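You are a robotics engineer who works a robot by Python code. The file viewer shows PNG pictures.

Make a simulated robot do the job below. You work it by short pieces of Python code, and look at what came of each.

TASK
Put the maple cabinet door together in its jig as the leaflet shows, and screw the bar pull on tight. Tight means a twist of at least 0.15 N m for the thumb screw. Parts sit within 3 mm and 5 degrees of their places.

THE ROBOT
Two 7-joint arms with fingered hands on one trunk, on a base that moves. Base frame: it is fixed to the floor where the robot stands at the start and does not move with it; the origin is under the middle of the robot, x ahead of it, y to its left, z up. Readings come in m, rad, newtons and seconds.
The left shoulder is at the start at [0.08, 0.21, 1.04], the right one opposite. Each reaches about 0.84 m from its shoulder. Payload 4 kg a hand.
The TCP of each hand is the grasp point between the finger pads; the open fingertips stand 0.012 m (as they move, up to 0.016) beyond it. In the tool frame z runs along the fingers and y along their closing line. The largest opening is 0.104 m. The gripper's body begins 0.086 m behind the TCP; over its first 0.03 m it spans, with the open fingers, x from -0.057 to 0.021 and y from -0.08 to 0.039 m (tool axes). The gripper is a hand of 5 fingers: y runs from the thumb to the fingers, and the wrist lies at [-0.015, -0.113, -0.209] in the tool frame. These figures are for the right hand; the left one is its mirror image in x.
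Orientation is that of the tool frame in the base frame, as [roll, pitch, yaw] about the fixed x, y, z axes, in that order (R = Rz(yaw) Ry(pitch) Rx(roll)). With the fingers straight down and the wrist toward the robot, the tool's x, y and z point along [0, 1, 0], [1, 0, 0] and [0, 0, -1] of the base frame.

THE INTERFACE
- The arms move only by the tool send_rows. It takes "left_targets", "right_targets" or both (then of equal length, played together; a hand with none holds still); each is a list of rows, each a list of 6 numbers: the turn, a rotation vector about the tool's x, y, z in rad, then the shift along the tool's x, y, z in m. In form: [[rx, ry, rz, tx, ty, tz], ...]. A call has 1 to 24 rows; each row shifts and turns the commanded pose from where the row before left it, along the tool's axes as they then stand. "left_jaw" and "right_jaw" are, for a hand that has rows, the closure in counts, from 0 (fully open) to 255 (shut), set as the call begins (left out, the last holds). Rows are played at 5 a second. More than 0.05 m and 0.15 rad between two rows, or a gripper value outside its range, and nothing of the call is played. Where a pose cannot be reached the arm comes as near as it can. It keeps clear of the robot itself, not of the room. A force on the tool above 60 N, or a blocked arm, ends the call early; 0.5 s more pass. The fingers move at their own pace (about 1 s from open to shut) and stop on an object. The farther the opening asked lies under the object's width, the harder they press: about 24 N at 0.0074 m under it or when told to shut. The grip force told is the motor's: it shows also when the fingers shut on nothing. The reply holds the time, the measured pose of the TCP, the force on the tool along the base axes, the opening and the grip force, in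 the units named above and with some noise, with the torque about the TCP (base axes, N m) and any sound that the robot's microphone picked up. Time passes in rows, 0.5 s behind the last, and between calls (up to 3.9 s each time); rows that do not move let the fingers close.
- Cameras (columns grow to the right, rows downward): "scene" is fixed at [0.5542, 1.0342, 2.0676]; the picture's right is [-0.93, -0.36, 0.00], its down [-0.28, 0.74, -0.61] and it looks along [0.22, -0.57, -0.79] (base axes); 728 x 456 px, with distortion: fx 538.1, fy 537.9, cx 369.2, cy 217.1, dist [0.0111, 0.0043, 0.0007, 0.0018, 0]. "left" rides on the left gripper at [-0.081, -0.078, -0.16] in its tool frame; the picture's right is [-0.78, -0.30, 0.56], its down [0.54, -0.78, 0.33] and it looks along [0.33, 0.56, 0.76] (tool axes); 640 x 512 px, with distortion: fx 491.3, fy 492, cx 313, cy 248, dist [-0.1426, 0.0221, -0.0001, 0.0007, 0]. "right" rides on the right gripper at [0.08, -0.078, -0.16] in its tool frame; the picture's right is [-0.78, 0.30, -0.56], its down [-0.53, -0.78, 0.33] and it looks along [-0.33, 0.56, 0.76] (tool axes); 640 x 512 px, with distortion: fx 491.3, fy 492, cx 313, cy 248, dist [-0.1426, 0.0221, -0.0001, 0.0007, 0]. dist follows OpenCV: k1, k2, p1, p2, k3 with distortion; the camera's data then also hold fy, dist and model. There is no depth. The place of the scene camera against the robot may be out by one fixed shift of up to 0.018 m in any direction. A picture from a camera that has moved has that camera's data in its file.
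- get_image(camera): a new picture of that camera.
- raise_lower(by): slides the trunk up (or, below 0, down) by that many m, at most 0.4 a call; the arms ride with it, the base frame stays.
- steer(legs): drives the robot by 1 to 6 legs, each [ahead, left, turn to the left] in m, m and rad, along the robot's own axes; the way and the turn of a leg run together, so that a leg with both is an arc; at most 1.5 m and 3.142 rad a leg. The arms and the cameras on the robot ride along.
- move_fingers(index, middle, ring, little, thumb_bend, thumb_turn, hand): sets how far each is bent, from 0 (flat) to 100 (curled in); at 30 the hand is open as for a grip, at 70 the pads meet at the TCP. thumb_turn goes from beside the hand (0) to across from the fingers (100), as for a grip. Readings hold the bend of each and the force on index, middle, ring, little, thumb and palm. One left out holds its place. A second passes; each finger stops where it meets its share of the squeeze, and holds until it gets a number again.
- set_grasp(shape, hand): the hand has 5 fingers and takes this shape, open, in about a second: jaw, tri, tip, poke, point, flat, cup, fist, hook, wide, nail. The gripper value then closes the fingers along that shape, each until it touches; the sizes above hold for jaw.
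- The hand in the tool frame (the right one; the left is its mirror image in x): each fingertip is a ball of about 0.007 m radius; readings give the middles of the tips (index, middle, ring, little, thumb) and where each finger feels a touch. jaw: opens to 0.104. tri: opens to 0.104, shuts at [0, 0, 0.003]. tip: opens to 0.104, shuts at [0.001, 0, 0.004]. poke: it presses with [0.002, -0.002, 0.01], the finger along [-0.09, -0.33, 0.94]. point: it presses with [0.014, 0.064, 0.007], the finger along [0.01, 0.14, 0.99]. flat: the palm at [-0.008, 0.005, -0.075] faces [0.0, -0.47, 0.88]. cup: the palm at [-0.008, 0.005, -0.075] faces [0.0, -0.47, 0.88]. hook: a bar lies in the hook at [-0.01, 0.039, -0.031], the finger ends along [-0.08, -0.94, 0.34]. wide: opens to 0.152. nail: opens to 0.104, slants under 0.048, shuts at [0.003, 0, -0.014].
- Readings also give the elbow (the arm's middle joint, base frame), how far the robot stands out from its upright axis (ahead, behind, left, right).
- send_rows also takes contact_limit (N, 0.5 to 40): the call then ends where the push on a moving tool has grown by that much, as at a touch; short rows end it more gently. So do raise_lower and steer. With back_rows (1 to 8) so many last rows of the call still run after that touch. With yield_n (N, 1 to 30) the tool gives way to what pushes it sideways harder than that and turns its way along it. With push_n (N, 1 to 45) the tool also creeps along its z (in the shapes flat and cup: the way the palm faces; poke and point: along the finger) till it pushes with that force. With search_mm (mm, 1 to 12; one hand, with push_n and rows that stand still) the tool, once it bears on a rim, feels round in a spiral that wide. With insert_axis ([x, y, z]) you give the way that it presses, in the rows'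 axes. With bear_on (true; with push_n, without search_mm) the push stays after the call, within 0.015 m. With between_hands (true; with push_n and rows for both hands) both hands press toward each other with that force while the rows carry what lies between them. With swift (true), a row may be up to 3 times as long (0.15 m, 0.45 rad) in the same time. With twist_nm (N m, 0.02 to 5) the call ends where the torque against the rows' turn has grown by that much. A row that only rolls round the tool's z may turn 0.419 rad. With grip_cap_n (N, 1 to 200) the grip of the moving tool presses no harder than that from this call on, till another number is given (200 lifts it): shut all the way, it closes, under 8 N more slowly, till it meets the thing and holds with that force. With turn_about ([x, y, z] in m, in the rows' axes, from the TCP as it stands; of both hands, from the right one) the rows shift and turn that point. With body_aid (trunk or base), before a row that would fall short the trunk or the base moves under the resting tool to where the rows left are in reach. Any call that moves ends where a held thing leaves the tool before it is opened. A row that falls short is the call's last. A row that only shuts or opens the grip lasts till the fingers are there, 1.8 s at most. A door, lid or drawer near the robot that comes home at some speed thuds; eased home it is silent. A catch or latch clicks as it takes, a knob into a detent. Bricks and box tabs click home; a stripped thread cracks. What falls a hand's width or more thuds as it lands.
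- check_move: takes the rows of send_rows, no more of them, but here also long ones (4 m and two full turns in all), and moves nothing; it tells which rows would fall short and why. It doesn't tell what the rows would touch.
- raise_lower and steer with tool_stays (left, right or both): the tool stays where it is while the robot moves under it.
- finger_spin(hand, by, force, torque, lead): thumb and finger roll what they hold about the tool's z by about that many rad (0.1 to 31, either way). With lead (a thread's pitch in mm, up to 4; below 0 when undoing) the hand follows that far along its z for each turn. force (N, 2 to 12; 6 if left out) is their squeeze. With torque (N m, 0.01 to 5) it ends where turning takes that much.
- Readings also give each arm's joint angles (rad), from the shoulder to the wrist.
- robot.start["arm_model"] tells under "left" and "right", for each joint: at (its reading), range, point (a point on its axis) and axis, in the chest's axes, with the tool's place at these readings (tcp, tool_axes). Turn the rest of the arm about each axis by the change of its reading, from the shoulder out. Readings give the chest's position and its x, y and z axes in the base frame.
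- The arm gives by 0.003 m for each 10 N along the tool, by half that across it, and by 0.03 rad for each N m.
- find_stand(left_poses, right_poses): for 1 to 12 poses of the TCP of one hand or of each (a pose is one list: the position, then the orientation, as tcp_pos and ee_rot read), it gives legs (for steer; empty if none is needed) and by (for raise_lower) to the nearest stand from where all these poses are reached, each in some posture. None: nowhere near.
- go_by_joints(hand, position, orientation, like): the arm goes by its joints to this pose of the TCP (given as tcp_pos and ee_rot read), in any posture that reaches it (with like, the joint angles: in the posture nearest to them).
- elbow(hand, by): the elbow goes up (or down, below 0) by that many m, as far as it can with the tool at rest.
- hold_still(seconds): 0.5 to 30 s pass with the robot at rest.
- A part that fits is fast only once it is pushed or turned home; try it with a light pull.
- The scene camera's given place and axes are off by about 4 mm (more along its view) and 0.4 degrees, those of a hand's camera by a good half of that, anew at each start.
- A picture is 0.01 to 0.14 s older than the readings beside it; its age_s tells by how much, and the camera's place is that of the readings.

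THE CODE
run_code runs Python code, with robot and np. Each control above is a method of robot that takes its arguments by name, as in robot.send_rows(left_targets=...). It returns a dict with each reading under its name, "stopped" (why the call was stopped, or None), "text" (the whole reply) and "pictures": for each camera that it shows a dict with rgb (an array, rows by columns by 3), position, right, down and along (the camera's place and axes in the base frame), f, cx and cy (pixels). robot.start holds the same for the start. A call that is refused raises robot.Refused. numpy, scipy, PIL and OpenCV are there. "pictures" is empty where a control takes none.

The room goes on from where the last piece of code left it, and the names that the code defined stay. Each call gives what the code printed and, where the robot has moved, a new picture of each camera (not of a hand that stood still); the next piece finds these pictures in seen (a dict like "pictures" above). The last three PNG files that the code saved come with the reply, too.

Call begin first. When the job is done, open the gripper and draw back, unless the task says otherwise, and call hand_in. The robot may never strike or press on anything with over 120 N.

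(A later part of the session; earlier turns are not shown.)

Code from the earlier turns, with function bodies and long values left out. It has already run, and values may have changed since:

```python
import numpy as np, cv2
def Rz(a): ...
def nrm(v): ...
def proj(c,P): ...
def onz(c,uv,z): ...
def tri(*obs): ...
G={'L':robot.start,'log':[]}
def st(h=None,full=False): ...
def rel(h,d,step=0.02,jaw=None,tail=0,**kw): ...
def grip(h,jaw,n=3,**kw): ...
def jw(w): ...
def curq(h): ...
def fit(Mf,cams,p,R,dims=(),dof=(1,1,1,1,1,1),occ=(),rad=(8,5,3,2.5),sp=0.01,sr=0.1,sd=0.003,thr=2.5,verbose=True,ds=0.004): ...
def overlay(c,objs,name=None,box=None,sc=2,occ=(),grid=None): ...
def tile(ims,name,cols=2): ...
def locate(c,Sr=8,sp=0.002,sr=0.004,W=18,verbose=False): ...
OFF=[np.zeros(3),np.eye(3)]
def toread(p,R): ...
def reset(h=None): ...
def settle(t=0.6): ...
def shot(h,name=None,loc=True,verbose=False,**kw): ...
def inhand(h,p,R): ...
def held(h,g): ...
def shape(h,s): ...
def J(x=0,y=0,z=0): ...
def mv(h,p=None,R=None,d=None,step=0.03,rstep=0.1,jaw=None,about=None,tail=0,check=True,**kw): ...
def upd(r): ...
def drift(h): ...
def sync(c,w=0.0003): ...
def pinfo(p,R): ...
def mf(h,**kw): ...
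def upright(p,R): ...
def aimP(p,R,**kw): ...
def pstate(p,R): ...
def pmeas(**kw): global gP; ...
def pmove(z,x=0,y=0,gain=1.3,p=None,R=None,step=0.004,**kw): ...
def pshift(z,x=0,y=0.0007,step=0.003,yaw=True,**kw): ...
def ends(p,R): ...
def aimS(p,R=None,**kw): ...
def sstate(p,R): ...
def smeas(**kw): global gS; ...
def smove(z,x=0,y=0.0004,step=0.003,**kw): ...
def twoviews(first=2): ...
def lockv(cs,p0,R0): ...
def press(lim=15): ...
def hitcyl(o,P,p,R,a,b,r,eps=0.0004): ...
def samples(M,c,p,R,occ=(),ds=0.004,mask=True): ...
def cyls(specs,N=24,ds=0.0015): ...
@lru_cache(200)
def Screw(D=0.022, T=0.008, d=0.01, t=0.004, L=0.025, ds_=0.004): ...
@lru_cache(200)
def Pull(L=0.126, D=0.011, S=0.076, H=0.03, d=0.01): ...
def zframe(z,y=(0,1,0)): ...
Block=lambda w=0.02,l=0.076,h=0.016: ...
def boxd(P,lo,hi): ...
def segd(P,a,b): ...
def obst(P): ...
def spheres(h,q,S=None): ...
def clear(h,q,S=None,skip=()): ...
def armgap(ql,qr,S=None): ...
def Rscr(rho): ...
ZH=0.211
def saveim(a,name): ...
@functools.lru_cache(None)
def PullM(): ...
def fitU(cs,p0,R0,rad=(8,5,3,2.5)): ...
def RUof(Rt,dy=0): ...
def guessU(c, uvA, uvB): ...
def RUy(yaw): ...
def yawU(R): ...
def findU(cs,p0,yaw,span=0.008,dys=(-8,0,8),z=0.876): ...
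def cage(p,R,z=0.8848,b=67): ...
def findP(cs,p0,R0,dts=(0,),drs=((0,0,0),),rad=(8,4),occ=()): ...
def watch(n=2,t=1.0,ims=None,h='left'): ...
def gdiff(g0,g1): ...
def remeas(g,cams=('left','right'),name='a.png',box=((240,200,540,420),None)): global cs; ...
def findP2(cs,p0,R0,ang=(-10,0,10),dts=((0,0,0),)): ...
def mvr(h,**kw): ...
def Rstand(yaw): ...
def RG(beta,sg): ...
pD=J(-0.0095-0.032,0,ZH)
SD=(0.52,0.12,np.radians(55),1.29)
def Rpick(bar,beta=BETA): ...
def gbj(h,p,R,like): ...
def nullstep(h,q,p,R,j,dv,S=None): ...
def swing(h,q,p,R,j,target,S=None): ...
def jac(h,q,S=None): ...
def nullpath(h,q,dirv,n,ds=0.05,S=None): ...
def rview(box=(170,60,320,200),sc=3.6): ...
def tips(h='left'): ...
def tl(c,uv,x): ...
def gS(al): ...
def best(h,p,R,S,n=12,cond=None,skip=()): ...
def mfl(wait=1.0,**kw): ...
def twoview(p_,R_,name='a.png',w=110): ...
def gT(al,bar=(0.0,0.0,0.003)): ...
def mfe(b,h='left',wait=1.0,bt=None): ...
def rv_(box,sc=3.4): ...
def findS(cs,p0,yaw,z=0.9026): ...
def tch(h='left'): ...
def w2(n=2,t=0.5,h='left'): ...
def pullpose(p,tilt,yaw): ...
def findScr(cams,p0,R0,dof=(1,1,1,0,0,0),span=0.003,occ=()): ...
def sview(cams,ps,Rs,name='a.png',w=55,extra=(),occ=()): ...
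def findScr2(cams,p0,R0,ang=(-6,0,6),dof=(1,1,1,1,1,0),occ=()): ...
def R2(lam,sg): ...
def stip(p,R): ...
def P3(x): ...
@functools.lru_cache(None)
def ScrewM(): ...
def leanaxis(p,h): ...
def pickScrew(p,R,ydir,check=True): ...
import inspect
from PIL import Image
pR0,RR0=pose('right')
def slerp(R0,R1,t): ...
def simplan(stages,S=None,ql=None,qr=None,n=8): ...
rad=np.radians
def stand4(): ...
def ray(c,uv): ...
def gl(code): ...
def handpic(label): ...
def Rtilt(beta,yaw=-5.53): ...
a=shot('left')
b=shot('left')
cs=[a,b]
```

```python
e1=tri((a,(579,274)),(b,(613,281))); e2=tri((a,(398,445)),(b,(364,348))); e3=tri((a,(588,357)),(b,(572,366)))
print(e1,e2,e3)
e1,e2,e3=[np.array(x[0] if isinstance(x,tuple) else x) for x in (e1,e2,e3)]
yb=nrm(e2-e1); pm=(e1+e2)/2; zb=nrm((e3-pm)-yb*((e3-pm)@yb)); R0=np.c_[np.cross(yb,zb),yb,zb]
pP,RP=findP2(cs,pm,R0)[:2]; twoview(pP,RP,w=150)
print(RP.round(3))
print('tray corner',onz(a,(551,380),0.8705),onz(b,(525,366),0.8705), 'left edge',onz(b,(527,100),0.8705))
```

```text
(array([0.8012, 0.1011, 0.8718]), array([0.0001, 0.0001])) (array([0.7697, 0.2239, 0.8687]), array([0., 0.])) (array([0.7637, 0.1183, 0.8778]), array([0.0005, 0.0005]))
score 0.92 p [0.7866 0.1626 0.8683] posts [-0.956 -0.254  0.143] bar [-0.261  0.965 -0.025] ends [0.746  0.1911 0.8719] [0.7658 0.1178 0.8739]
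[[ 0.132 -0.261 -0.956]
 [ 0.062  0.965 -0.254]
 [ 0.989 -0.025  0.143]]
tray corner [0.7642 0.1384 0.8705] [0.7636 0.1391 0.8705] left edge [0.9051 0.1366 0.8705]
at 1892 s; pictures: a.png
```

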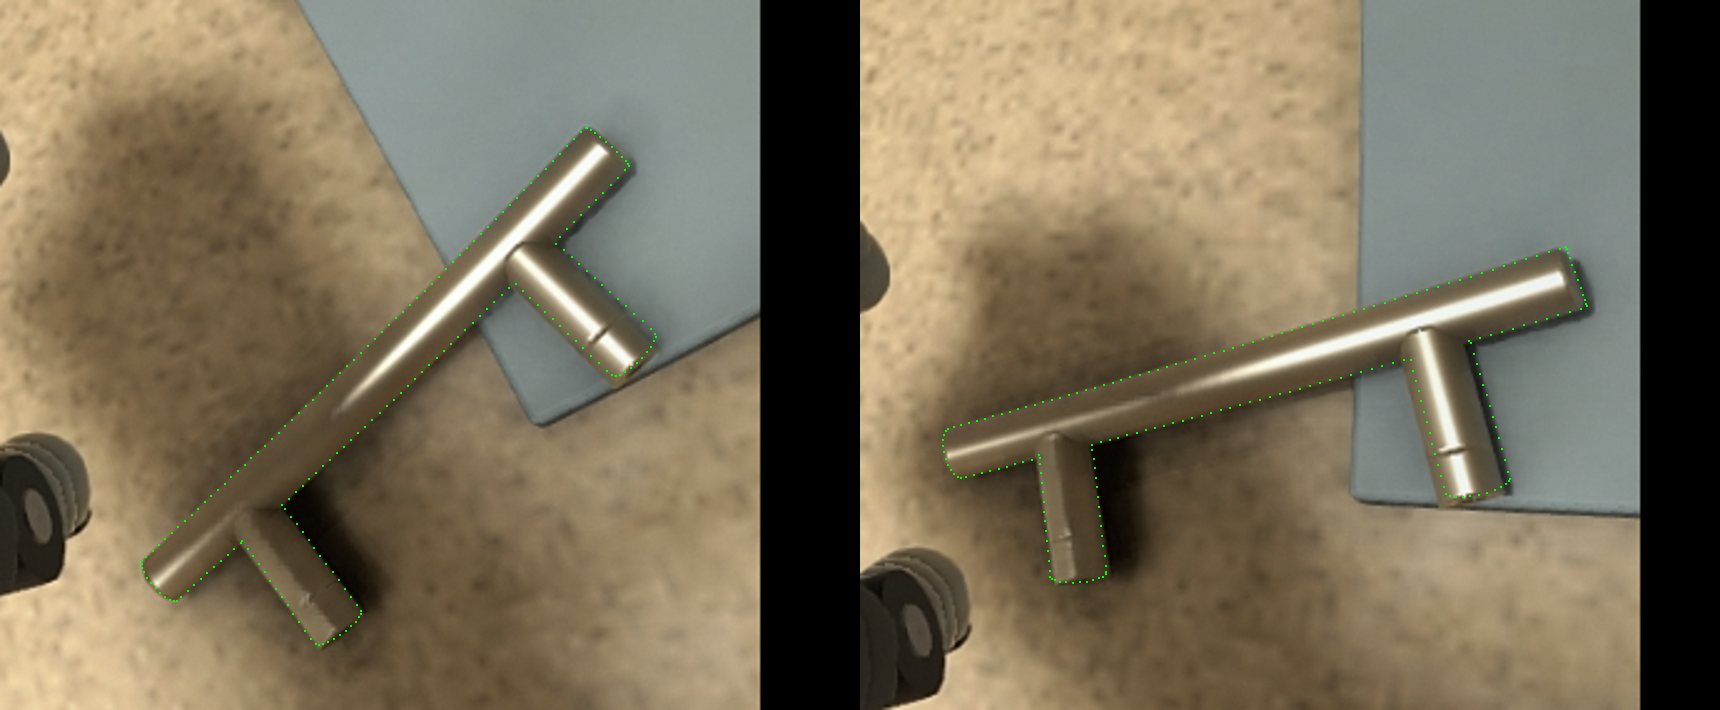

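```python
mvr('left',p=(0.77,0.215,0.935),R=Rtilt(50,-15),step=0.025,rstep=0.08); settle()
c=shot('left'); cs=[a,b,c]
print([x['position'] for x in cs])
pP,RP=findP2(cs,pP+np.array([0,0,0.003]),RP,ang=(-8,0,8))[:2]; twoview(pP,RP,w=150)
print(RP.round(3),curq('left').round(2))
```

```text
[array([0.7229, 0.1168, 1.1205]), array([0.7335, 0.0916, 1.1028]), array([0.5839, 0.1797, 0.979 ])]
score 0.88 p [0.7859 0.1628 0.87  ] posts [-0.972 -0.228  0.052] bar [-0.232  0.966 -0.115] ends [0.746  0.1922 0.8673] [0.7636 0.1188 0.876 ]
[[ 0.024 -0.232 -0.972]
 [ 0.124  0.966 -0.228]
 [ 0.992 -0.115  0.052]] [-1.56 -0.86  0.61  1.52  0.89  0.67 -0.21]
at 1896 s; pictures: scene, left, a.png
```

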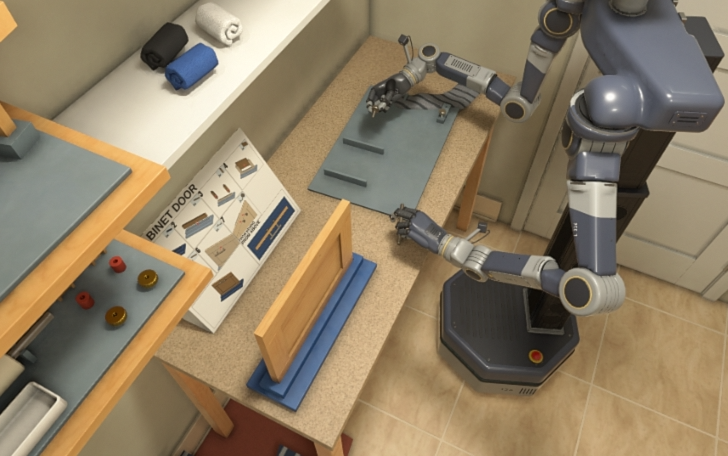

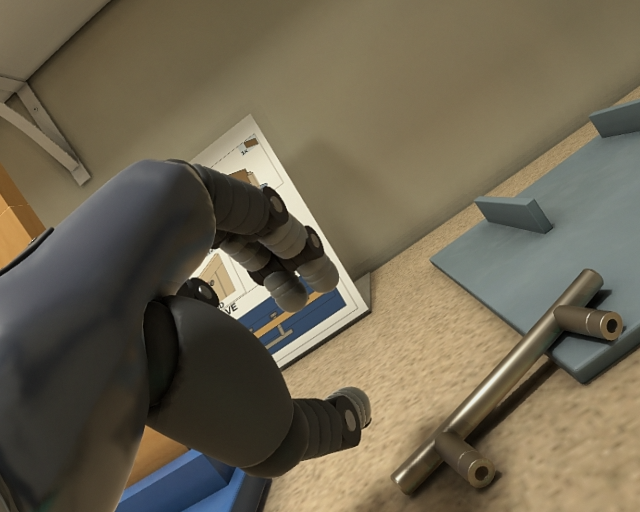

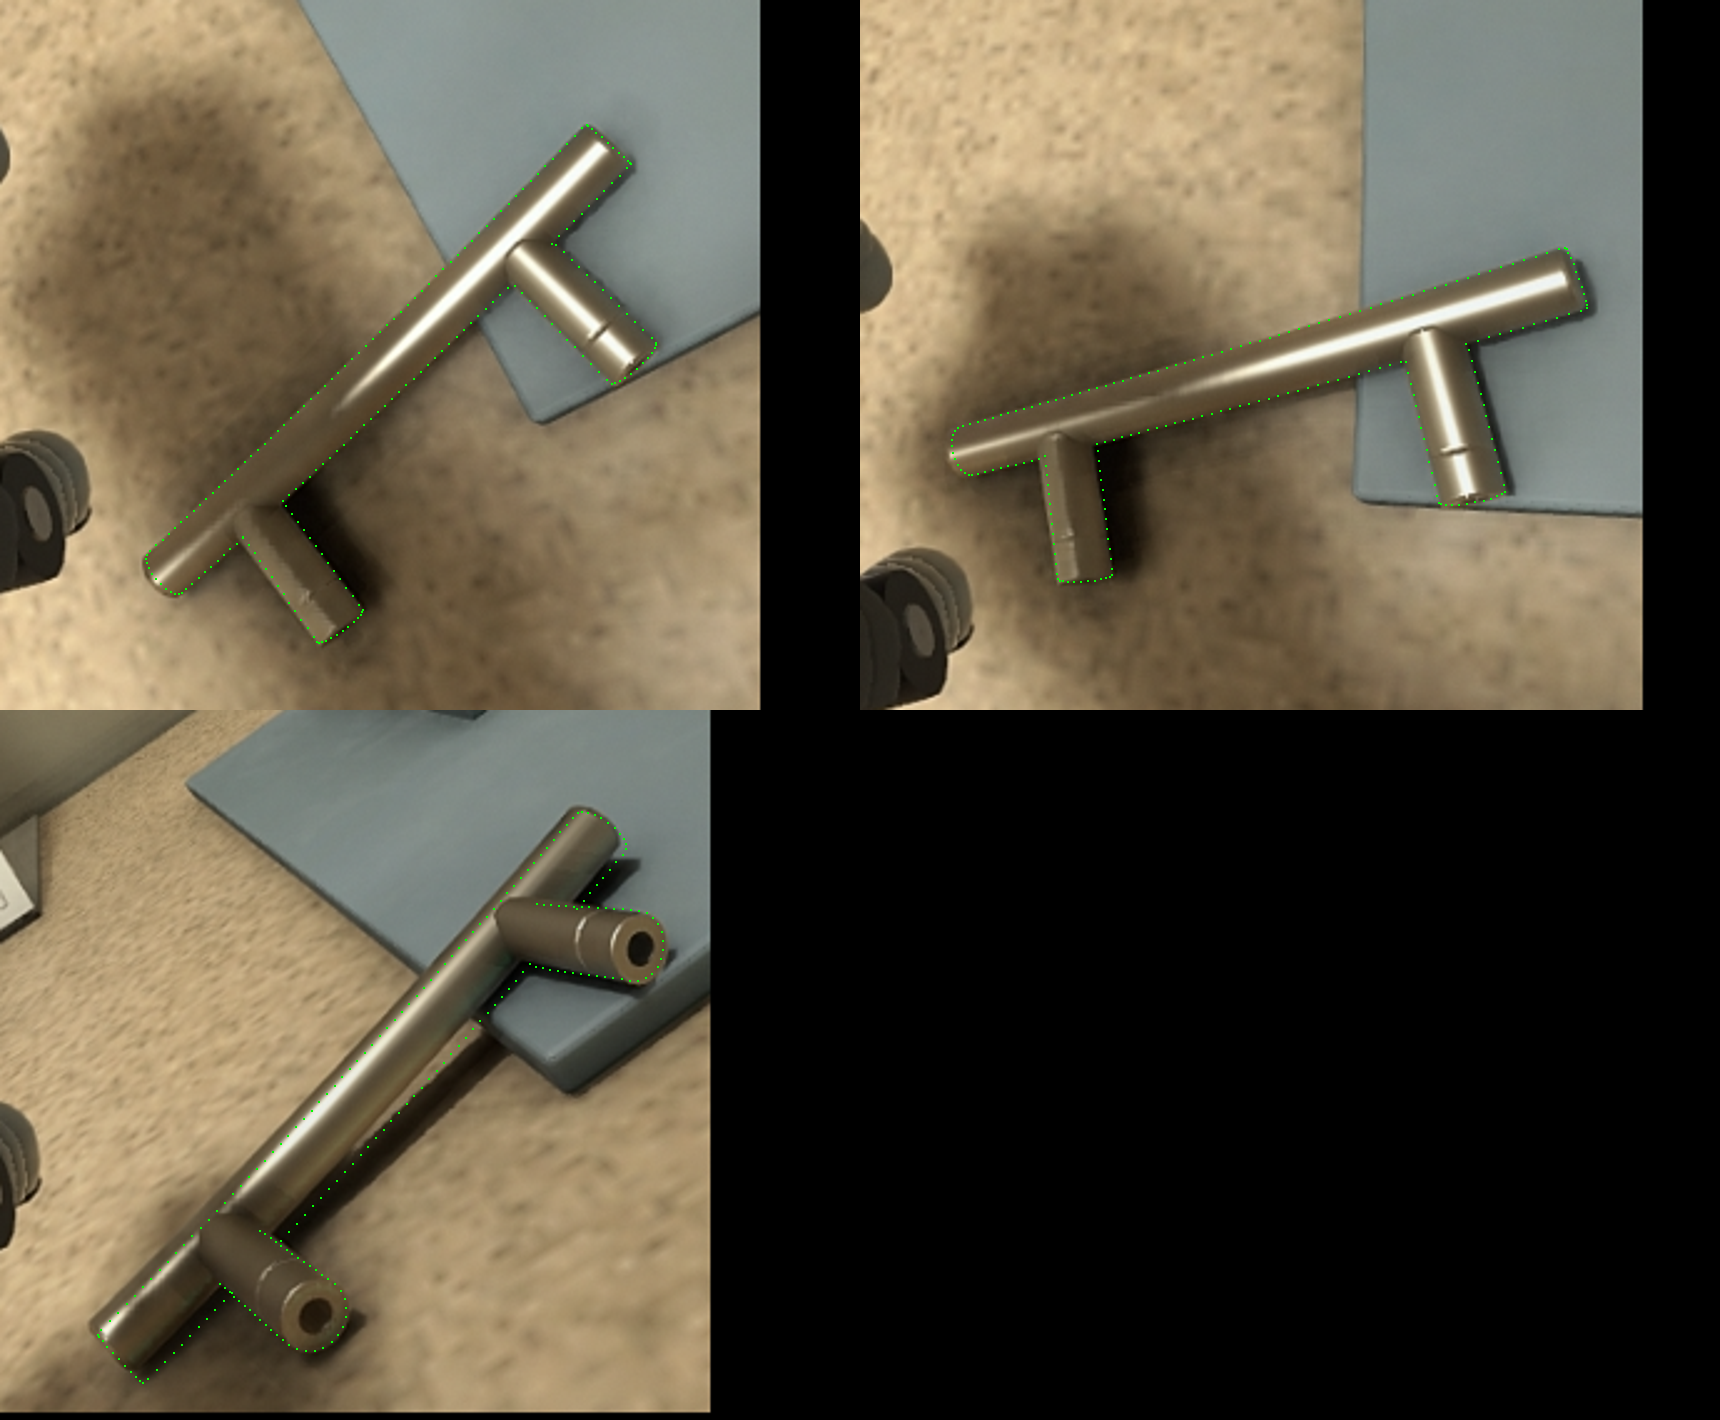

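```python
pP=pP+np.array([0,0,0.0015])
Rpk=np.c_[RP[:,1],np.cross(-RP[:,0],RP[:,1]),-RP[:,0]]; print(Rpk.round(3))
S=stand4()
for yw in (0,-45,-90,45,90):
    print(yw,best('left',pP+np.array([0,0,0.03]),Rz(yw)@Rpk,S,n=14)[:3])
print('at SD')
for yw in (0,30,60,90):
  for z_ in (1.29,1.35):
    print(yw,z_,best('left',np.array([0.85,0.2,0.89]),Rtilt(0,yw),SD[:3]+(z_,),n=10)[:2])
```

```text
[[-0.232  0.972 -0.024]
 [ 0.966  0.228 -0.124]
 [-0.115 -0.052 -0.992]]
0 [(0.83, [-0.48, -0.03, 0.2, 1.74, -0.04, -1.11, 0.28], [0.38, 0.18, 1.05], (0.041, 'table', 13)), (0.67, [1.2, 0.4, -1.82, 1.74, 0.1, -1.1, 0.73], [0.4, 0.3, 1.08], (0.041, 'table', 13)), (0.65, [1.22, -0.18, -1.33, 1.74, -0.1, -1.1, 0.07], [0.39, 0.12, 1.06], (0.041, 'table', 13))]
-45 [(0.65, [0.02, 0.14, -0.06, 1.57, 0.5, -1.36, -0.76], [0.43, 0.18, 1.05], (0.041, 'table', 13)), (0.57, [-0.9, 0.24, 1.03, 1.57, 0.34, -1.44, -0.93], [0.45, 0.13, 1.06], (0.041, 'table', 13)), (0.56, [-1.03, 0.94, 1.9, 1.57, -0.31, -1.45, -1.65], [0.58, -0.01, 1.18], (0.041, 'table', 13))]
-90 [(0.78, [0.7, 0.84, -1.5, 1.24, -1.69, 1.23, 1.98], [0.52, 0.37, 1.15], (0.027, 'door', 12)), (0.55, [0.61, 0.62, -1.09, 1.24, -2.0, 1.46, 1.91], [0.5, 0.32, 1.1], (0.027, 'door', 12)), (0.45, [0.49, 0.52, -0.84, 1.23, 0.98, -1.55, -1.28], [0.5, 0.28, 1.08], (0.027, 'door', 12))]
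45 [(0.53, [0.14, 0.1, -0.74, 1.64, -0.48, -1.48, 1.38], [0.42, 0.2, 1.05], (0.041, 'table', 13)), (0.47, [1.4, -0.51, -1.49, 1.64, -0.9, -1.12, 0.94], [0.41, 0.03, 1.09], (0.041, 'table', 13)), (0.37, [-1.4, 1.24, 2.2, 1.64, -1.3, -0.42, 0.44], [0.52, -0.09, 1.27], (0.041, 'table', 13))]
90 [(0.52, [-1.35, 1.13, 1.93, 1.33, 1.28, 1.03, -1.39], [0.53, -0.07, 1.23], (0.041, 'table', 13)), (0.46, [-1.41, 0.94, 1.7, 1.33, -1.59, -1.23, 1.71], [0.5, -0.05, 1.18], (0.041, 'table', 13)), (0.45, [-1.35, 0.6, 1.23, 1.33, -1.16, -1.56, 1.78], [0.47, 0.02, 1.1], (0.041, 'table', 13))]
at SD
0 1.29 [(0.77, [-0.66, 0.38, -0.72, 1.54, -0.03, -1.24, 0.46], [0.48, 0.34, 1.01], (0.033, 'table', 13)), (0.44, [1.03, -0.71, -1.72, 1.54, -0.5, -1.03, -0.34], [0.45, 0.12, 1.06], (0.033, 'table', 13))]
0 1.35 [(0.97, [-0.89, 0.28, -0.42, 1.39, -0.12, -1.04, 0.4], [0.46, 0.32, 1.06], (0.033, 'table', 13)), (0.96, [-0.59, 0.34, -0.84, 1.39, -0.05, -1.05, 0.53], [0.47, 0.35, 1.06], (0.033, 'table', 13))]
30 1.29 [(0.54, [-1.06, 0.41, -0.42, 1.43, -0.38, -1.47, 1.01], [0.5, 0.3, 1.01], (0.033, 'table', 13)), (0.48, [-0.66, 1.39, -2.07, 1.43, -2.38, 1.26, -1.12], [0.67, 0.41, 1.25], (0.033, 'table', 13))]
30 1.35 [(0.7, [-1.0, 0.38, -0.51, 1.29, -0.39, -1.31, 1.12], [0.49, 0.31, 1.07], (0.033, 'table', 13)), (0.45, [1.0, -0.69, -1.75, 1.29, 2.12, 0.9, -2.55], [0.45, 0.12, 1.12], (0.033, 'table', 13))]
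60 1.29 [(0.52, [-0.84, 1.38, -2.03, 1.2, -2.11, 1.49, -0.81], [0.68, 0.36, 1.24], (0.033, 'table', 13)), (0.32, [-1.55, 0.56, 0.21, 1.2, 2.39, 1.64, -1.78], [0.51, 0.22, 1.03], (0.033, 'table', 13))]
60 1.35 [(0.52, [-0.89, 1.23, -2.04, 1.04, -2.2, 1.4, -0.81], [0.68, 0.34, 1.26], (0.033, 'table', 13)), (0.33, [-1.53, 0.53, 0.19, 1.04, 2.41, 1.5, -1.66], [0.5, 0.23, 1.08], (0.033, 'table', 13))]
90 1.29 [(0.35, [-0.99, 1.34, -1.96, 0.86, -1.87, 1.66, -0.58], [0.69, 0.31, 1.23], (0.033, 'table', 13)), (0.17, [-1.69, 0.84, 0.65, 0.86, 2.04, 1.73, -1.38], [0.54, 0.15, 1.08], (0.033, 'table', 13))]
90 1.35 [(0.43, [-1.06, 1.19, -1.91, 0.68, -1.98, 1.57, -0.63], [0.67, 0.29, 1.24], (0.033, 'table', 13)), (0.22, [-1.64, 0.81, 0.64, 0.68, 2.07, 1.6, -1.24], [0.55, 0.16, 1.13], (0.033, 'table', 13))]
at 1896 s; pictures: none, as the robot has not moved
```

```python
mvr('left',p=(0.77,0.19,1.0),R=Rtilt(35,-5),step=0.025,rstep=0.08)
gbj('left',pP+np.array([0,0,0.12]),Rpk,[0.3,0.1,-0.7,1.9,0,-1.3,0.4]); print(curq('left').round(2))
grip('left',jw(0.026),3)
mvr('left',p=pP-Rpk[:,2]*0.025,R=Rpk,step=0.015); settle()
c=shot('left'); cs=[a,b,cs[2],c]
p_,R_=findP2([c,cs[2]],pP,RP,ang=(0,))[:2]; print(inhand('left',p_,R_)); print(tips('left'))
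overlay(c,[(PullM(),p_,R_)],name='a.png',box=(200,200,600,500),sc=3)
print(curq('left').round(2))
```

```text
[ 0.2   0.09 -0.48  1.96 -0.   -1.44  0.3 ]
score 0.92 p [0.7856 0.1627 0.8709] posts [-0.972 -0.235 -0.02 ] bar [-0.23   0.964 -0.135] ends [0.7457 0.1918 0.8651] [0.7632 0.1185 0.8753]
(array([0.0003, 0.0008, 0.0263]), array([[ 0.0237,  0.9997,  0.002 ],
       [-0.0743,  0.0038, -0.9972],
       [-0.997 ,  0.0235,  0.0743]]))
[[ -9.   20.    4.2]
 [  9.   19.5   4.2]
 [ 24.9  -7.  -53.9]
 [ 35.6  -8.7 -60.8]
 [ -0.1 -20.8   3.1]]
[ 0.21 -0.04 -0.45  1.74 -0.04 -1.1   0.24]
at 1904 s; pictures: scene, left, a.png
```

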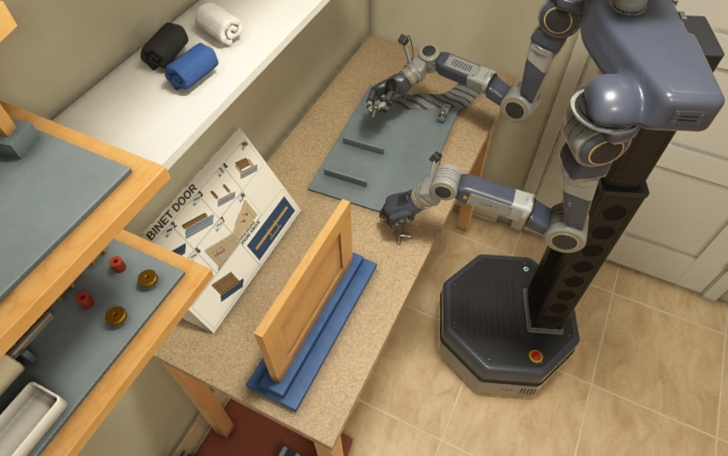

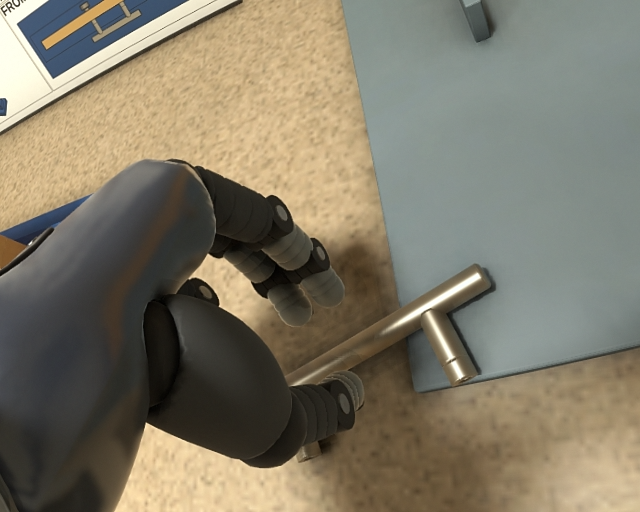

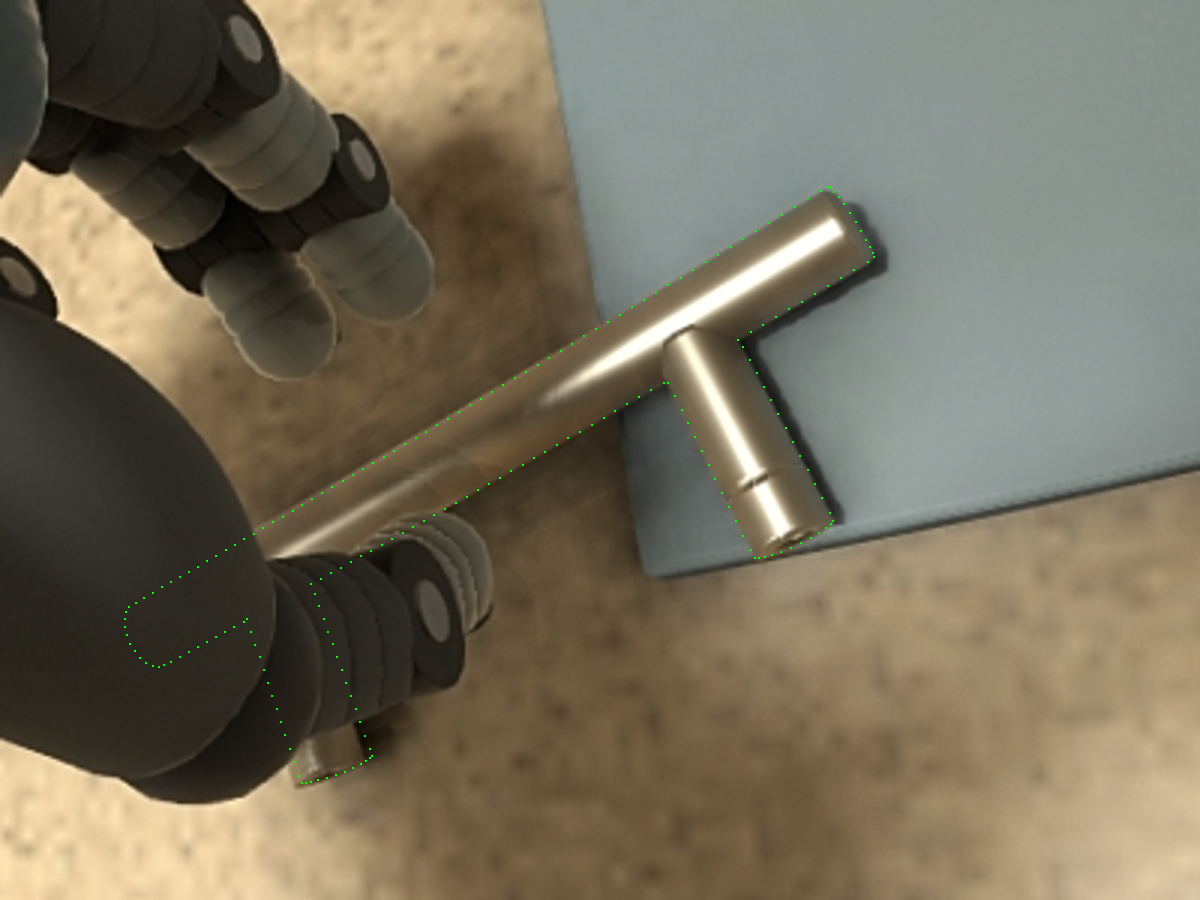

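```python
Rpk=np.c_[R_[:,1],np.cross(-RP[:,0],R_[:,1]),-RP[:,0]]; Rpk=zframe(np.cross(R_[:,1],nrm(Rpk[:,1])),Rpk[:,1]); pP,RP=p_,R_
mvr('left',p=pP-Rpk[:,2]*0.012,R=Rpk,step=0.005)
mv('left',p=pP-Rpk[:,2]*0.002,R=Rpk,step=0.0015,contact_limit=2.0); settle(); st('left')
print(inhand('left',pP,RP)[0])
grip('left',jw(0.016),3); grip('left',255,4,grip_cap_n=6); w2(2)
```

```text
>> stopped in row 7 (left hand): the force on the tool changed by as much as was asked
left p [0.787  0.1652 0.8751] z [-0.022 -0.138 -0.99 ] y [ 0.974  0.222 -0.052] F [-0.8, 0.4, 1.2] T [0.02, -0.03, -0.01] open 0.0274 g 0.1 ff [0.1, 1.0, 0.0, 0.0, 0.0, 0.0]
[-0.0016 -0.0017  0.0046]
  ff [2.7, 4.0, 5.6] tips [[-9.0, 10.4, 4.1], [9.0, 10.0, 3.9], [-0.2, -11.0, 3.1]] touch  [[-8.9, 6.5, 3.3], [9.7, 5.9, 4.9], -, -, [-0.2, -5.1, 2.7]] F [0.07, -0.01, 0.02]
  ff [2.7, 3.8, 5.7] tips [[-9.0, 10.4, 4.1], [9.0, 10.0, 3.9], [-0.2, -11.0, 3.1]] touch  [[-8.9, 5.9, 3.5], [9.9, 5.1, 4.4], -, -, [-0.4, -5.1, 1.7]] F [0.33, -0.09, 0.53]
at 1911 s; pictures: scene, left
```

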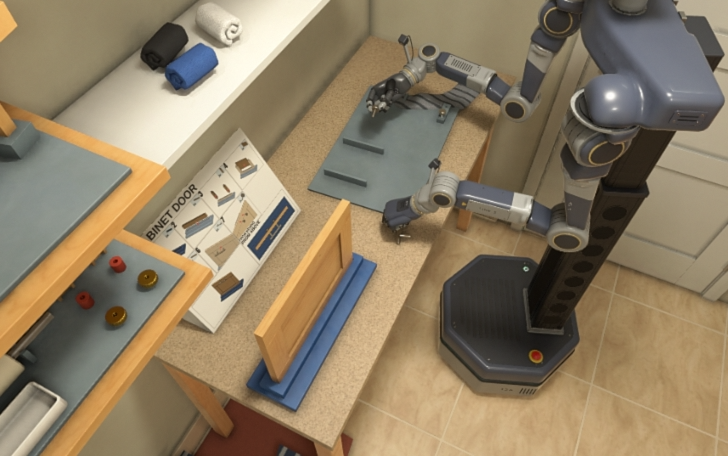

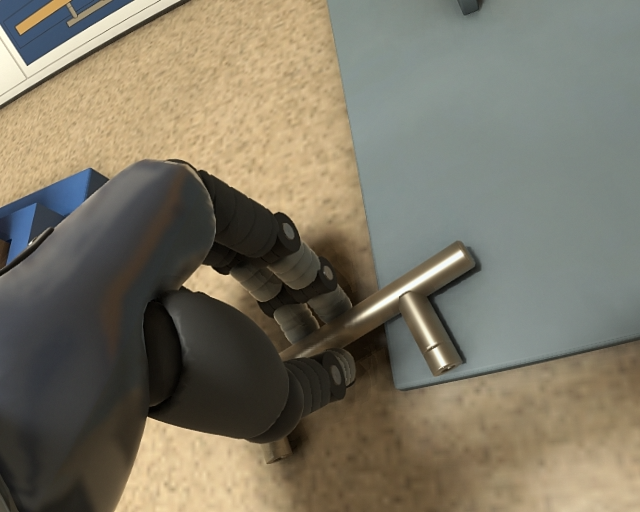

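```python
def inh(g0,dof=(1,1,1,1,1,1),show=False):
    c=shot('left',loc=False); p,R=held('left',g0)
    # express in the camera's own mount frame so that reading noise drops out
    pt,Rt=c['tcp']; p=pt+Rt@g0[0]; R=Rt@g0[1]
    out=fit(PullM,[c],p,R,dof=dof,rad=(6,4,2.5),verbose=False,sp=0.001,sr=0.05); p,R=out[0],out[1]
    g=(Rt.T@(p-pt),Rt.T@R)
    e=proj(c,np.array([p+R@np.array([0,s,z]) for s,z in ((-0.064,0),(0.064,0),(-0.038,0.032),(0.038,0.032))]))
    k=0 if (Rt.T@R)[0,1]>0 else 1
    print(' t %.1f'%G['L']['time'],'bar',(g[0]*1000).round(1),'axis',(g[1][:,1]).round(3),'alpha %.1f'%np.degrees(np.arctan2(g[1][1,2],g[1][2,2])),'px',e[k].round(1),e[2+k].round(1))
    if show: overlay(c,[(PullM(),p,R)],name='a.png',box=(240,200,560,500),sc=3)
    return g,c
g0=inhand('left',pP,RP); g0=(np.array([-0.001,0,0.004]),g0[1])
g0,c=inh(g0)
rel('left',(0,0,0.005),step=0.0015); settle()
for i in range(4):
    g0,c=inh(g0,show=(i==3)); w2(1,4.0)
```

```text
t 1911.3 bar [ 1.2 -0.7  8.3] axis [ 0.994 -0.069 -0.088] alpha -100.3 px [467.8 260.8] [445.9 365.4]
 t 1913.0 bar [ 1.1 -1.2  6.8] axis [ 0.992 -0.068 -0.108] alpha -99.0 px [468.3 261.8] [446.7 367. ]
  ff [2.5, 3.0, 5.7] tips [[-7.6, 10.2, 4.4], [7.8, 10.6, 3.9], [-0.2, -11.0, 3.1]] touch  [[-8.4, 5.1, 3.5], [7.4, 4.8, 2.6], -, -, [-0.1, -5.5, 1.8]] F [0.02, -0.05, -1.01]
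 t 1917.0 bar [ 1.2 -1.9  6.5] axis [ 0.992 -0.057 -0.115] alpha -95.3 px [469.9 264.9] [449.  372.2]
  ff [2.5, 2.9, 5.7] tips [[-7.6, 10.2, 4.4], [7.8, 10.6, 3.9], [-0.2, -11.0, 3.1]] touch  [[-8.9, 4.6, 2.8], [7.8, 4.9, 2.1], -, -, [-0.8, -6.5, 1.9]] F [-0.03, -0.09, -1.09]
 t 1921.0 bar [ 1.1 -2.2  6.3] axis [ 0.995 -0.05  -0.091] alpha -90.9 px [470.2 264.7] [450.5 375. ]
  ff [2.9, 2.6, 5.7] tips [[-7.6, 10.2, 4.4], [7.8, 10.6, 3.9], [-0.2, -11.0, 3.1]] touch  [[-9.3, 6.6, 2.6], [8.2, 4.7, 1.9], -, -, [0.1, -5.7, 2.9]] F [-0.09, -0.17, -1.19]
 t 1925.0 bar [-1.4 -4.9 -0. ] axis [ 0.995 -0.057 -0.085] alpha -94.8 px [473.4 260.3] [452.1 374.1]
  ff [2.4, 3.2, 5.8] tips [[-9.2, 10.6, 3.8], [7.5, 11.0, 3.6], [-0.2, -11.0, 3.1]] touch  [[-10.3, 5.8, 3.4], [7.8, 5.9, 1.8], -, -, [-0.2, -5.2, 1.9]] F [-0.03, 0.1, -1.23]
at 1929 s; pictures: scene, right, left, a.png
```

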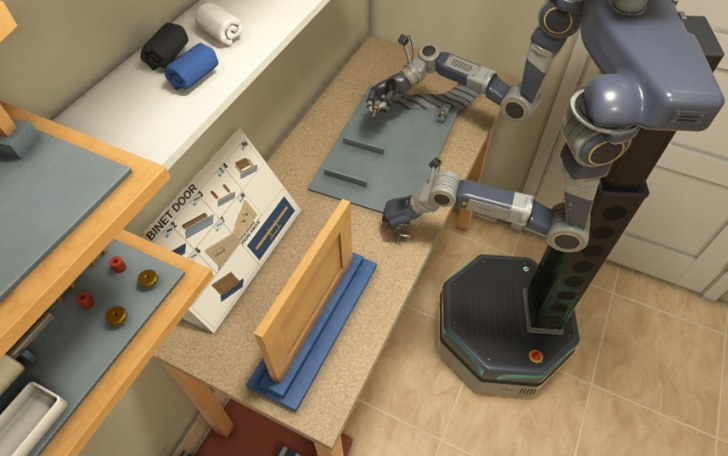

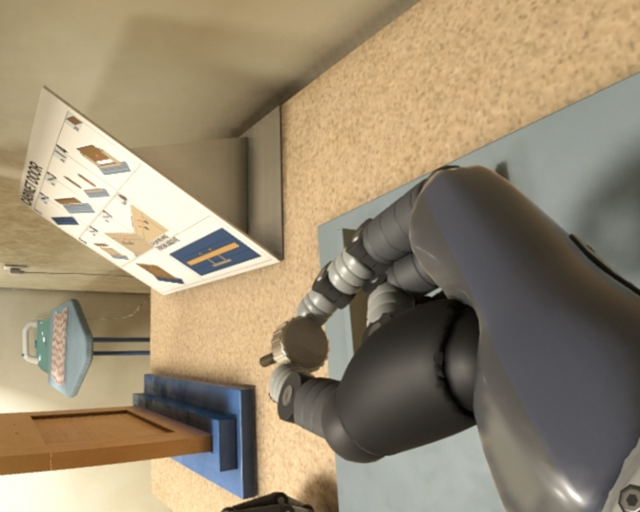

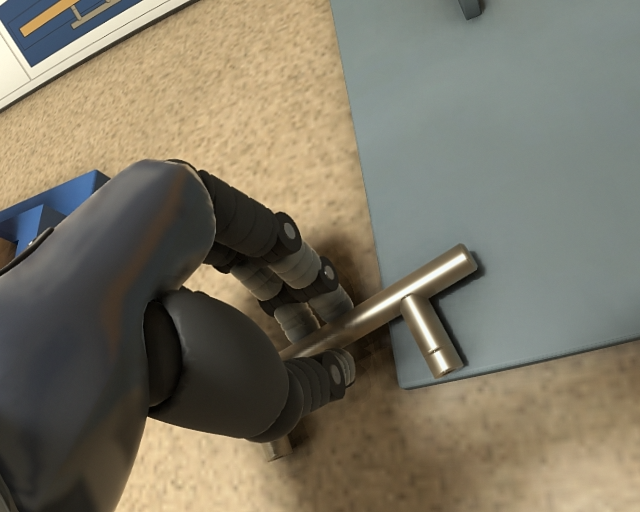

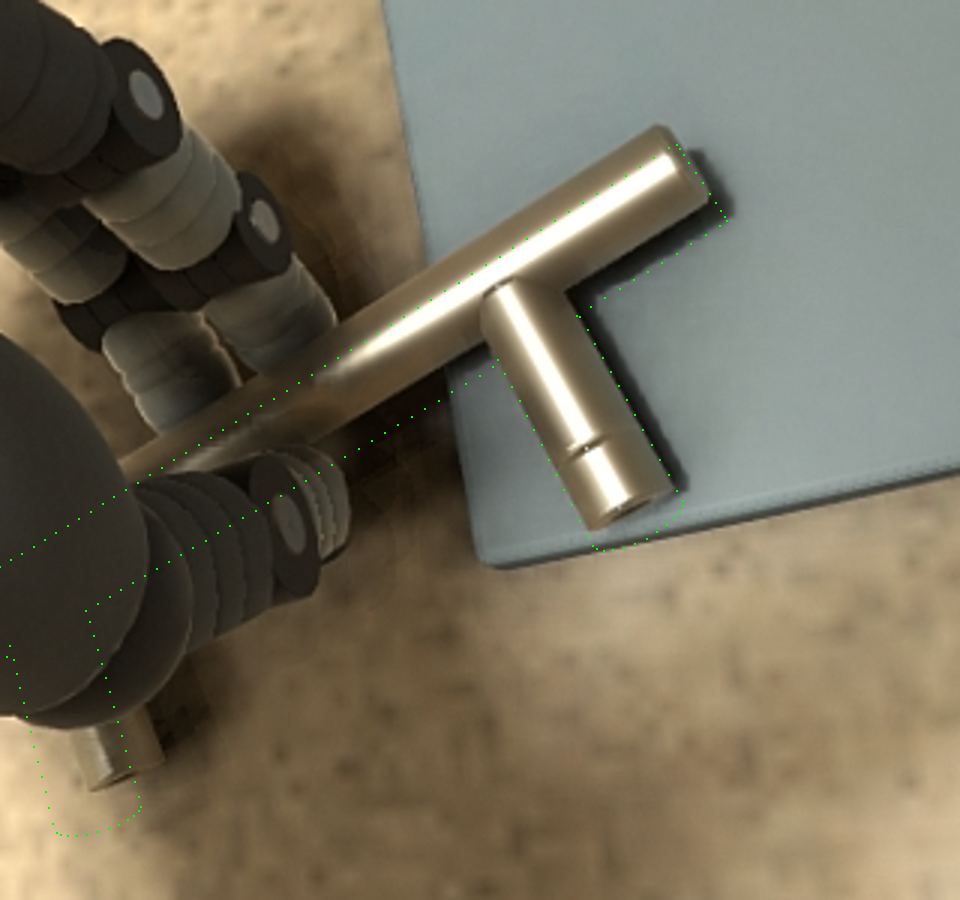

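```python
def gray(im): return cv2.GaussianBlur(cv2.cvtColor(im,cv2.COLOR_RGB2GRAY).astype(np.float32),(0,0),0.8)
def trk(ref,im,pts,w=9,s=14):
    A,B=gray(ref),gray(im); out=[]
    for u,v in pts:
        u,v=int(u),int(v); T=A[v-w:v+w+1,u-w:u+w+1]; W=B[v-w-s:v+w+s+1,u-w-s:u+w+s+1]
        r=cv2.matchTemplate(W,T,cv2.TM_CCOEFF_NORMED); j,i=np.unravel_index(r.argmax(),r.shape); dx=dy=0
        if 0<i<2*s and 0<j<2*s:
            dx=0.5*(r[j,i-1]-r[j,i+1])/(r[j,i-1]-2*r[j,i]+r[j,i+1]); dy=0.5*(r[j-1,i]-r[j+1,i])/(r[j-1,i]-2*r[j,i]+r[j+1,i])
        out.append((round(float(i-s+dx),1),round(float(j-s+dy),1),round(float(r.max()),2)))
    return out
def img(h='left'): return robot.get_image(camera=h)['pictures'][h]['rgb']
ref=img(); PTS=[(460,252),(412,298),(437,352),(343,366),(340,300)]
def mon(lbl=''):
    L=G['L']; print(lbl,'t %.0f'%L['time'],trk(ref,img(),PTS),[L['left_finger forces'][i] for i in (0,1,4)],L['left_grasp_force'])
for i in range(3): upd(robot.hold_still(seconds=10)); mon('rest')
for i in range(2):
    r=upd(robot.send_rows(left_targets=[[0,0,0,0,0,-0.004],[0,0,0,0,0,0.004]]*4+[[0,0,0,0,0.004,0],[0,0,0,0,-0.004,0]]*4)); mon('shake')
reset('left')
```

```text
rest t 1939 [(-0.2, 0.2, 1.0), (0.1, 0.3, 0.99), (0.8, 0.2, 0.99), (0.2, -0.5, 0.98), (-1.2, 1.3, 0.99)] [2.7, 2.9, 5.5] 6.8
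rest t 1949 [(-0.0, 1.0, 1.0), (-0.5, 0.7, 0.99), (-0.9, 1.4, 0.99), (-0.3, 0.5, 0.98), (-1.0, 0.1, 0.99)] [2.5, 3.0, 5.7] 6.3
rest t 1959 [(0.1, 0.2, 1.0), (-0.2, -0.0, 1.0), (-0.4, -0.0, 0.99), (-0.2, 0.5, 0.99), (-0.9, 0.7, 0.99)] [2.5, 3.0, 5.8] 6.1
shake t 1963 [(-1.2, -1.8, 1.0), (-0.9, -1.2, 1.0), (-0.2, -1.2, 1.0), (1.0, 0.7, 0.99), (-1.8, 0.6, 0.98)] [3.3, 2.5, 5.9] 5.8
shake t 1966 [(-1.7, -0.4, 0.99), (-1.4, -0.1, 0.99), (-0.9, 0.0, 1.0), (0.1, 1.7, 0.94), (-2.8, 1.6, 0.97)] [3.3, 2.2, 5.4] 6.0
at 1966 s; pictures: scene, right, left
```

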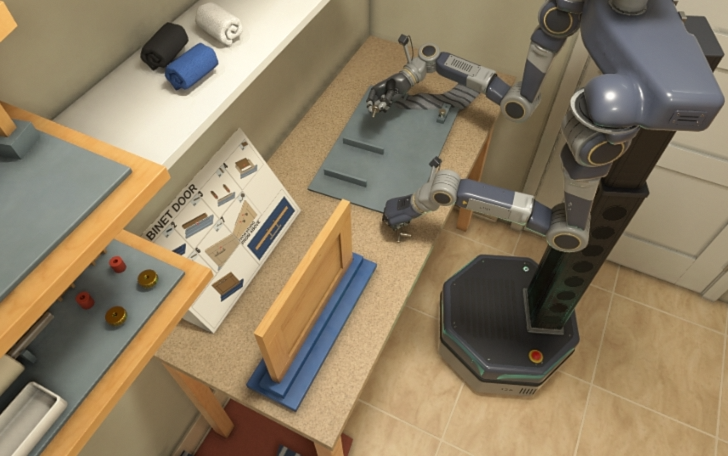

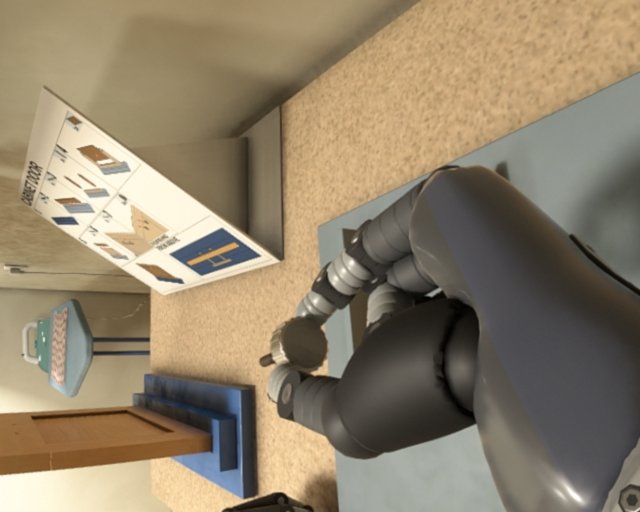

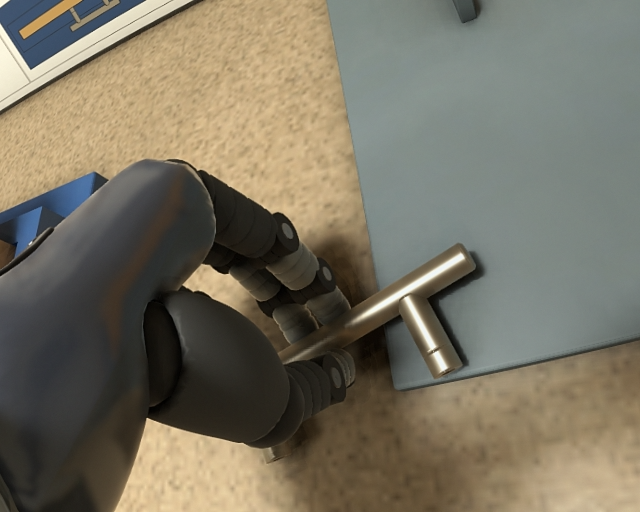

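```python
plan=[{'right':((0.99,0.08,1.10),Rz(25)@RR0)},
{'S':(0.455,0.035,rad(36),1.35)},
{'right':((0.97,0.30,1.13),Rz(42)@RR0)},
{'S':(0.52,0.12,rad(55),1.35)},
{'right':(J(0.075,-0.08,ZH),Rz(-25)@Rscr(30))},
{'right':(J(0.055,-0.038,ZH),Rscr(30))},{'right':(J(0.022,-0.038,ZH),Rscr(30))},{'right':(J(0.055,0.038,ZH),Rscr(30))}]
Q=simplan(plan,S=stand4())
```

```text
['right'] gap 0.204
     left err 0.0000 mg 0.88 (0.019, 'table', 13) [ 0.21 -0.06 -0.43  1.68 -0.02 -1.02  0.22]
     right err 0.0000 mg 0.70 (0.113, 'table', 14) [ 0.19  0.66 -0.14  0.99  1.31 -1.27  0.61]
['S'] gap 0.118
     left err 0.0000 mg 0.89 (0.019, 'table', 13) [-0.12  0.05 -0.77  1.61 -0.16 -1.06  0.58]
     right err 0.0000 mg 0.39 (0.123, 'table', 5) [ 1.07  0.28 -0.32  1.53  1.35 -1.62  0.65]
['right'] gap 0.101
     left err 0.0000 mg 0.95 (0.019, 'table', 13) [-0.12  0.05 -0.77  1.61 -0.16 -1.06  0.58]
     right err 0.0000 mg 0.44 (0.11, 'shelf', 21) [ 0.57  0.59 -0.55  1.27  1.46 -1.24  0.78]
['S'] gap -0.039
     left err 0.0000 mg 0.88 (0.019, 'table', 13) [-0.48  0.16 -1.01  1.54 -0.21 -1.13  0.87]
     right err 0.0000 mg 0.26 (0.11, 'shelf', 21) [ 1.19  0.14 -0.3   1.79  1.35 -1.75  0.75]
['right'] gap -0.033
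     left err 0.0000 mg 0.88 (0.019, 'table', 13) [-0.48  0.16 -1.    1.54 -0.21 -1.13  0.87]
     right err 0.0000 mg 0.29 (0.075, 'leaf', 20) [ 0.96  0.45 -0.64  1.44  1.49 -1.46  0.71]
['right'] gap 0.053
     left err 0.0000 mg 0.88 (0.019, 'table', 13) [-0.49  0.16 -1.    1.54 -0.21 -1.13  0.87]
     right err 0.0000 mg 0.41 (0.037, 'leaf', 12) [ 0.67  0.85 -0.79  0.89  1.83 -1.59  0.43]
['right'] gap 0.111
     left err 0.0000 mg 0.88 (0.019, 'table', 13) [-0.49  0.16 -0.99  1.54 -0.21 -1.13  0.86]
     right err 0.0000 mg 0.42 (0.026, 'door', 13) [ 0.7   0.78 -0.84  1.04  1.82 -1.53  0.5 ]
['right'] gap 0.116
     left err 0.0000 mg 0.88 (0.019, 'table', 13) [-0.5   0.16 -0.99  1.54 -0.21 -1.13  0.86]
     right err 0.0000 mg 0.44 (0.031, 'door', 13) [ 0.39  1.04 -0.66  0.47  1.83 -1.56  0.29]
at 1966 s; pictures: none, as the robot has not moved
```

```python
mvr('right',p=(0.99,0.08,1.10),R=Rz(25)@RR0,step=0.012,rstep=0.04); mon('right moved')
r=upd(robot.steer(legs=[[0.10,0.06,0.0]],tool_stays='both')); print(G['L']['stopped']); mon('shift'); st()
```

```text
right moved t 1970 [(0.0, 0.8, 1.0), (-0.4, 0.6, 0.99), (-0.5, 1.0, 0.99), (-0.1, 0.3, 0.96), (-1.0, 1.0, 0.99)] [3.0, 2.5, 5.6] 6.3
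None
shift t 1973 [(0.0, 0.8, 1.0), (-0.3, 0.5, 0.99), (-0.5, 1.0, 0.99), (-0.0, 0.2, 0.94), (-0.9, 0.9, 0.99)] [3.0, 2.6, 5.7] 6.5
left p [0.7858 0.1618 0.8788] z [-0.022 -0.138 -0.99 ] y [ 0.974  0.222 -0.052] F [-1.7, 0.5, -0.1] T [-0.01, 0.01, 0.0] open 0.0072 g 6.5 ff [3.0, 2.6, 0.0, 0.0, 5.7, 0.1]
right p [0.99 0.08 1.1 ] z [-0.425  0.905 -0.002] y [ 0.786  0.369 -0.497] F [-0.4, -0.2, -0.2] T [-0.01, 0.01, 0.0] open 0.0173 g 6.1 ff [5.1, 0.0, 0.0, 0.0, 5.0, 0.1]
base [0.4664, 0.0397, 0.273] chest [0.4712, 0.0372, 1.3506] t 1972.9
at 1973 s; pictures: scene, right, left
```

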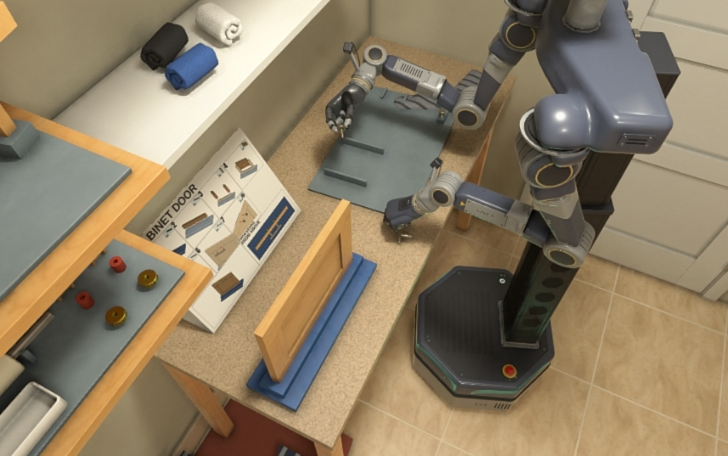

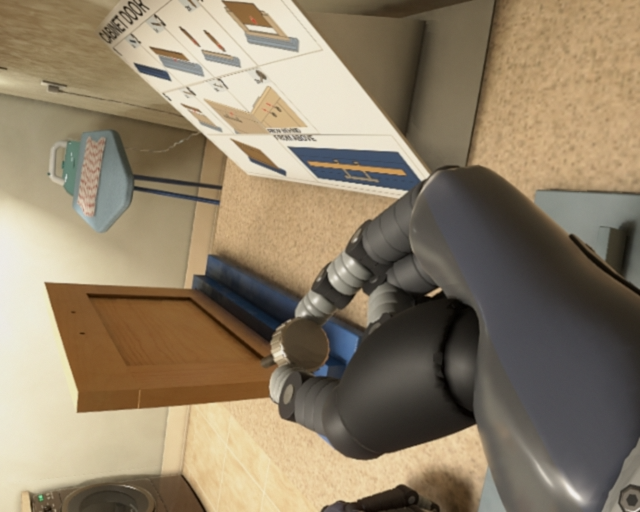

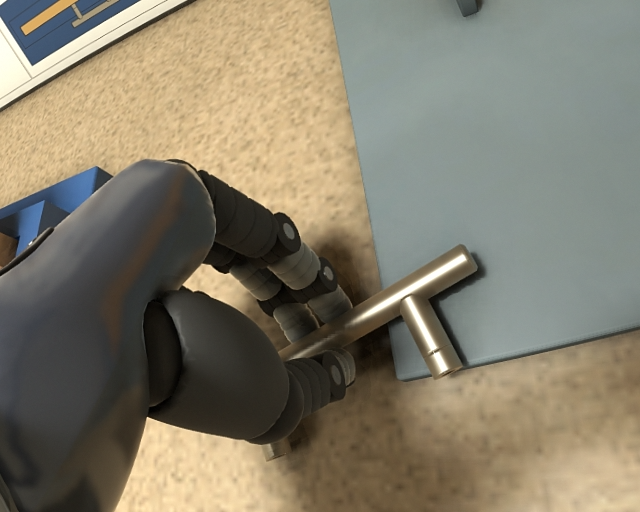

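```python
r=upd(robot.steer(legs=[[0.0,0.0,0.30]],tool_stays='both')); print(G['L']['stopped']); mon('turn'); reset(); settle(); st(); print(curq('left').round(2),curq('right').round(2),armgap(curq('left'),curq('right')))
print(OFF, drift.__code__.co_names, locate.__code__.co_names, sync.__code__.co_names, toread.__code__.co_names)
```

```text
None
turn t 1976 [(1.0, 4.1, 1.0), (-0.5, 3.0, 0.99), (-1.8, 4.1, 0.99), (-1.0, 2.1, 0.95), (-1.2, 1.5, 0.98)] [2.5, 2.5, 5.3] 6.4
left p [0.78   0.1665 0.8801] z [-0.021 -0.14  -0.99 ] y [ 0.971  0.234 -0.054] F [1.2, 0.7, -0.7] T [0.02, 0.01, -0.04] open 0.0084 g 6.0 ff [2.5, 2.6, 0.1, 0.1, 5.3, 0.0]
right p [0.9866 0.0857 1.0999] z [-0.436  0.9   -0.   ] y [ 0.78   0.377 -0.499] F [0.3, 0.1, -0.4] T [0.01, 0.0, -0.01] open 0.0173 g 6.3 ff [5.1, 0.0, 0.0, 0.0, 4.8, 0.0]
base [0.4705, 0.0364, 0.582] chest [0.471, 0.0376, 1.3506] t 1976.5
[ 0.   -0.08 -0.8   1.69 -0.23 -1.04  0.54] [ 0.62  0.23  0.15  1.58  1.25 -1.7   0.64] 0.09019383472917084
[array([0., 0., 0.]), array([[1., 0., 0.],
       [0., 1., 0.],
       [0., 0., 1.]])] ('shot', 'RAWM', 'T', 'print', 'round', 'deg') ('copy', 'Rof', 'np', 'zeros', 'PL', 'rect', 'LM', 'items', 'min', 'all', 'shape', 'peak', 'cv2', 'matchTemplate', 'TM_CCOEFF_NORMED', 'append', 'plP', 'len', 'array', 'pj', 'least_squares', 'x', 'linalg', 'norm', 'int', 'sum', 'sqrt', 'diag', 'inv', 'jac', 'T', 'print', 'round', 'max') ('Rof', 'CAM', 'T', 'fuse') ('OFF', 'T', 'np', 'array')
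at 1977 s; pictures: scene, right, left
```

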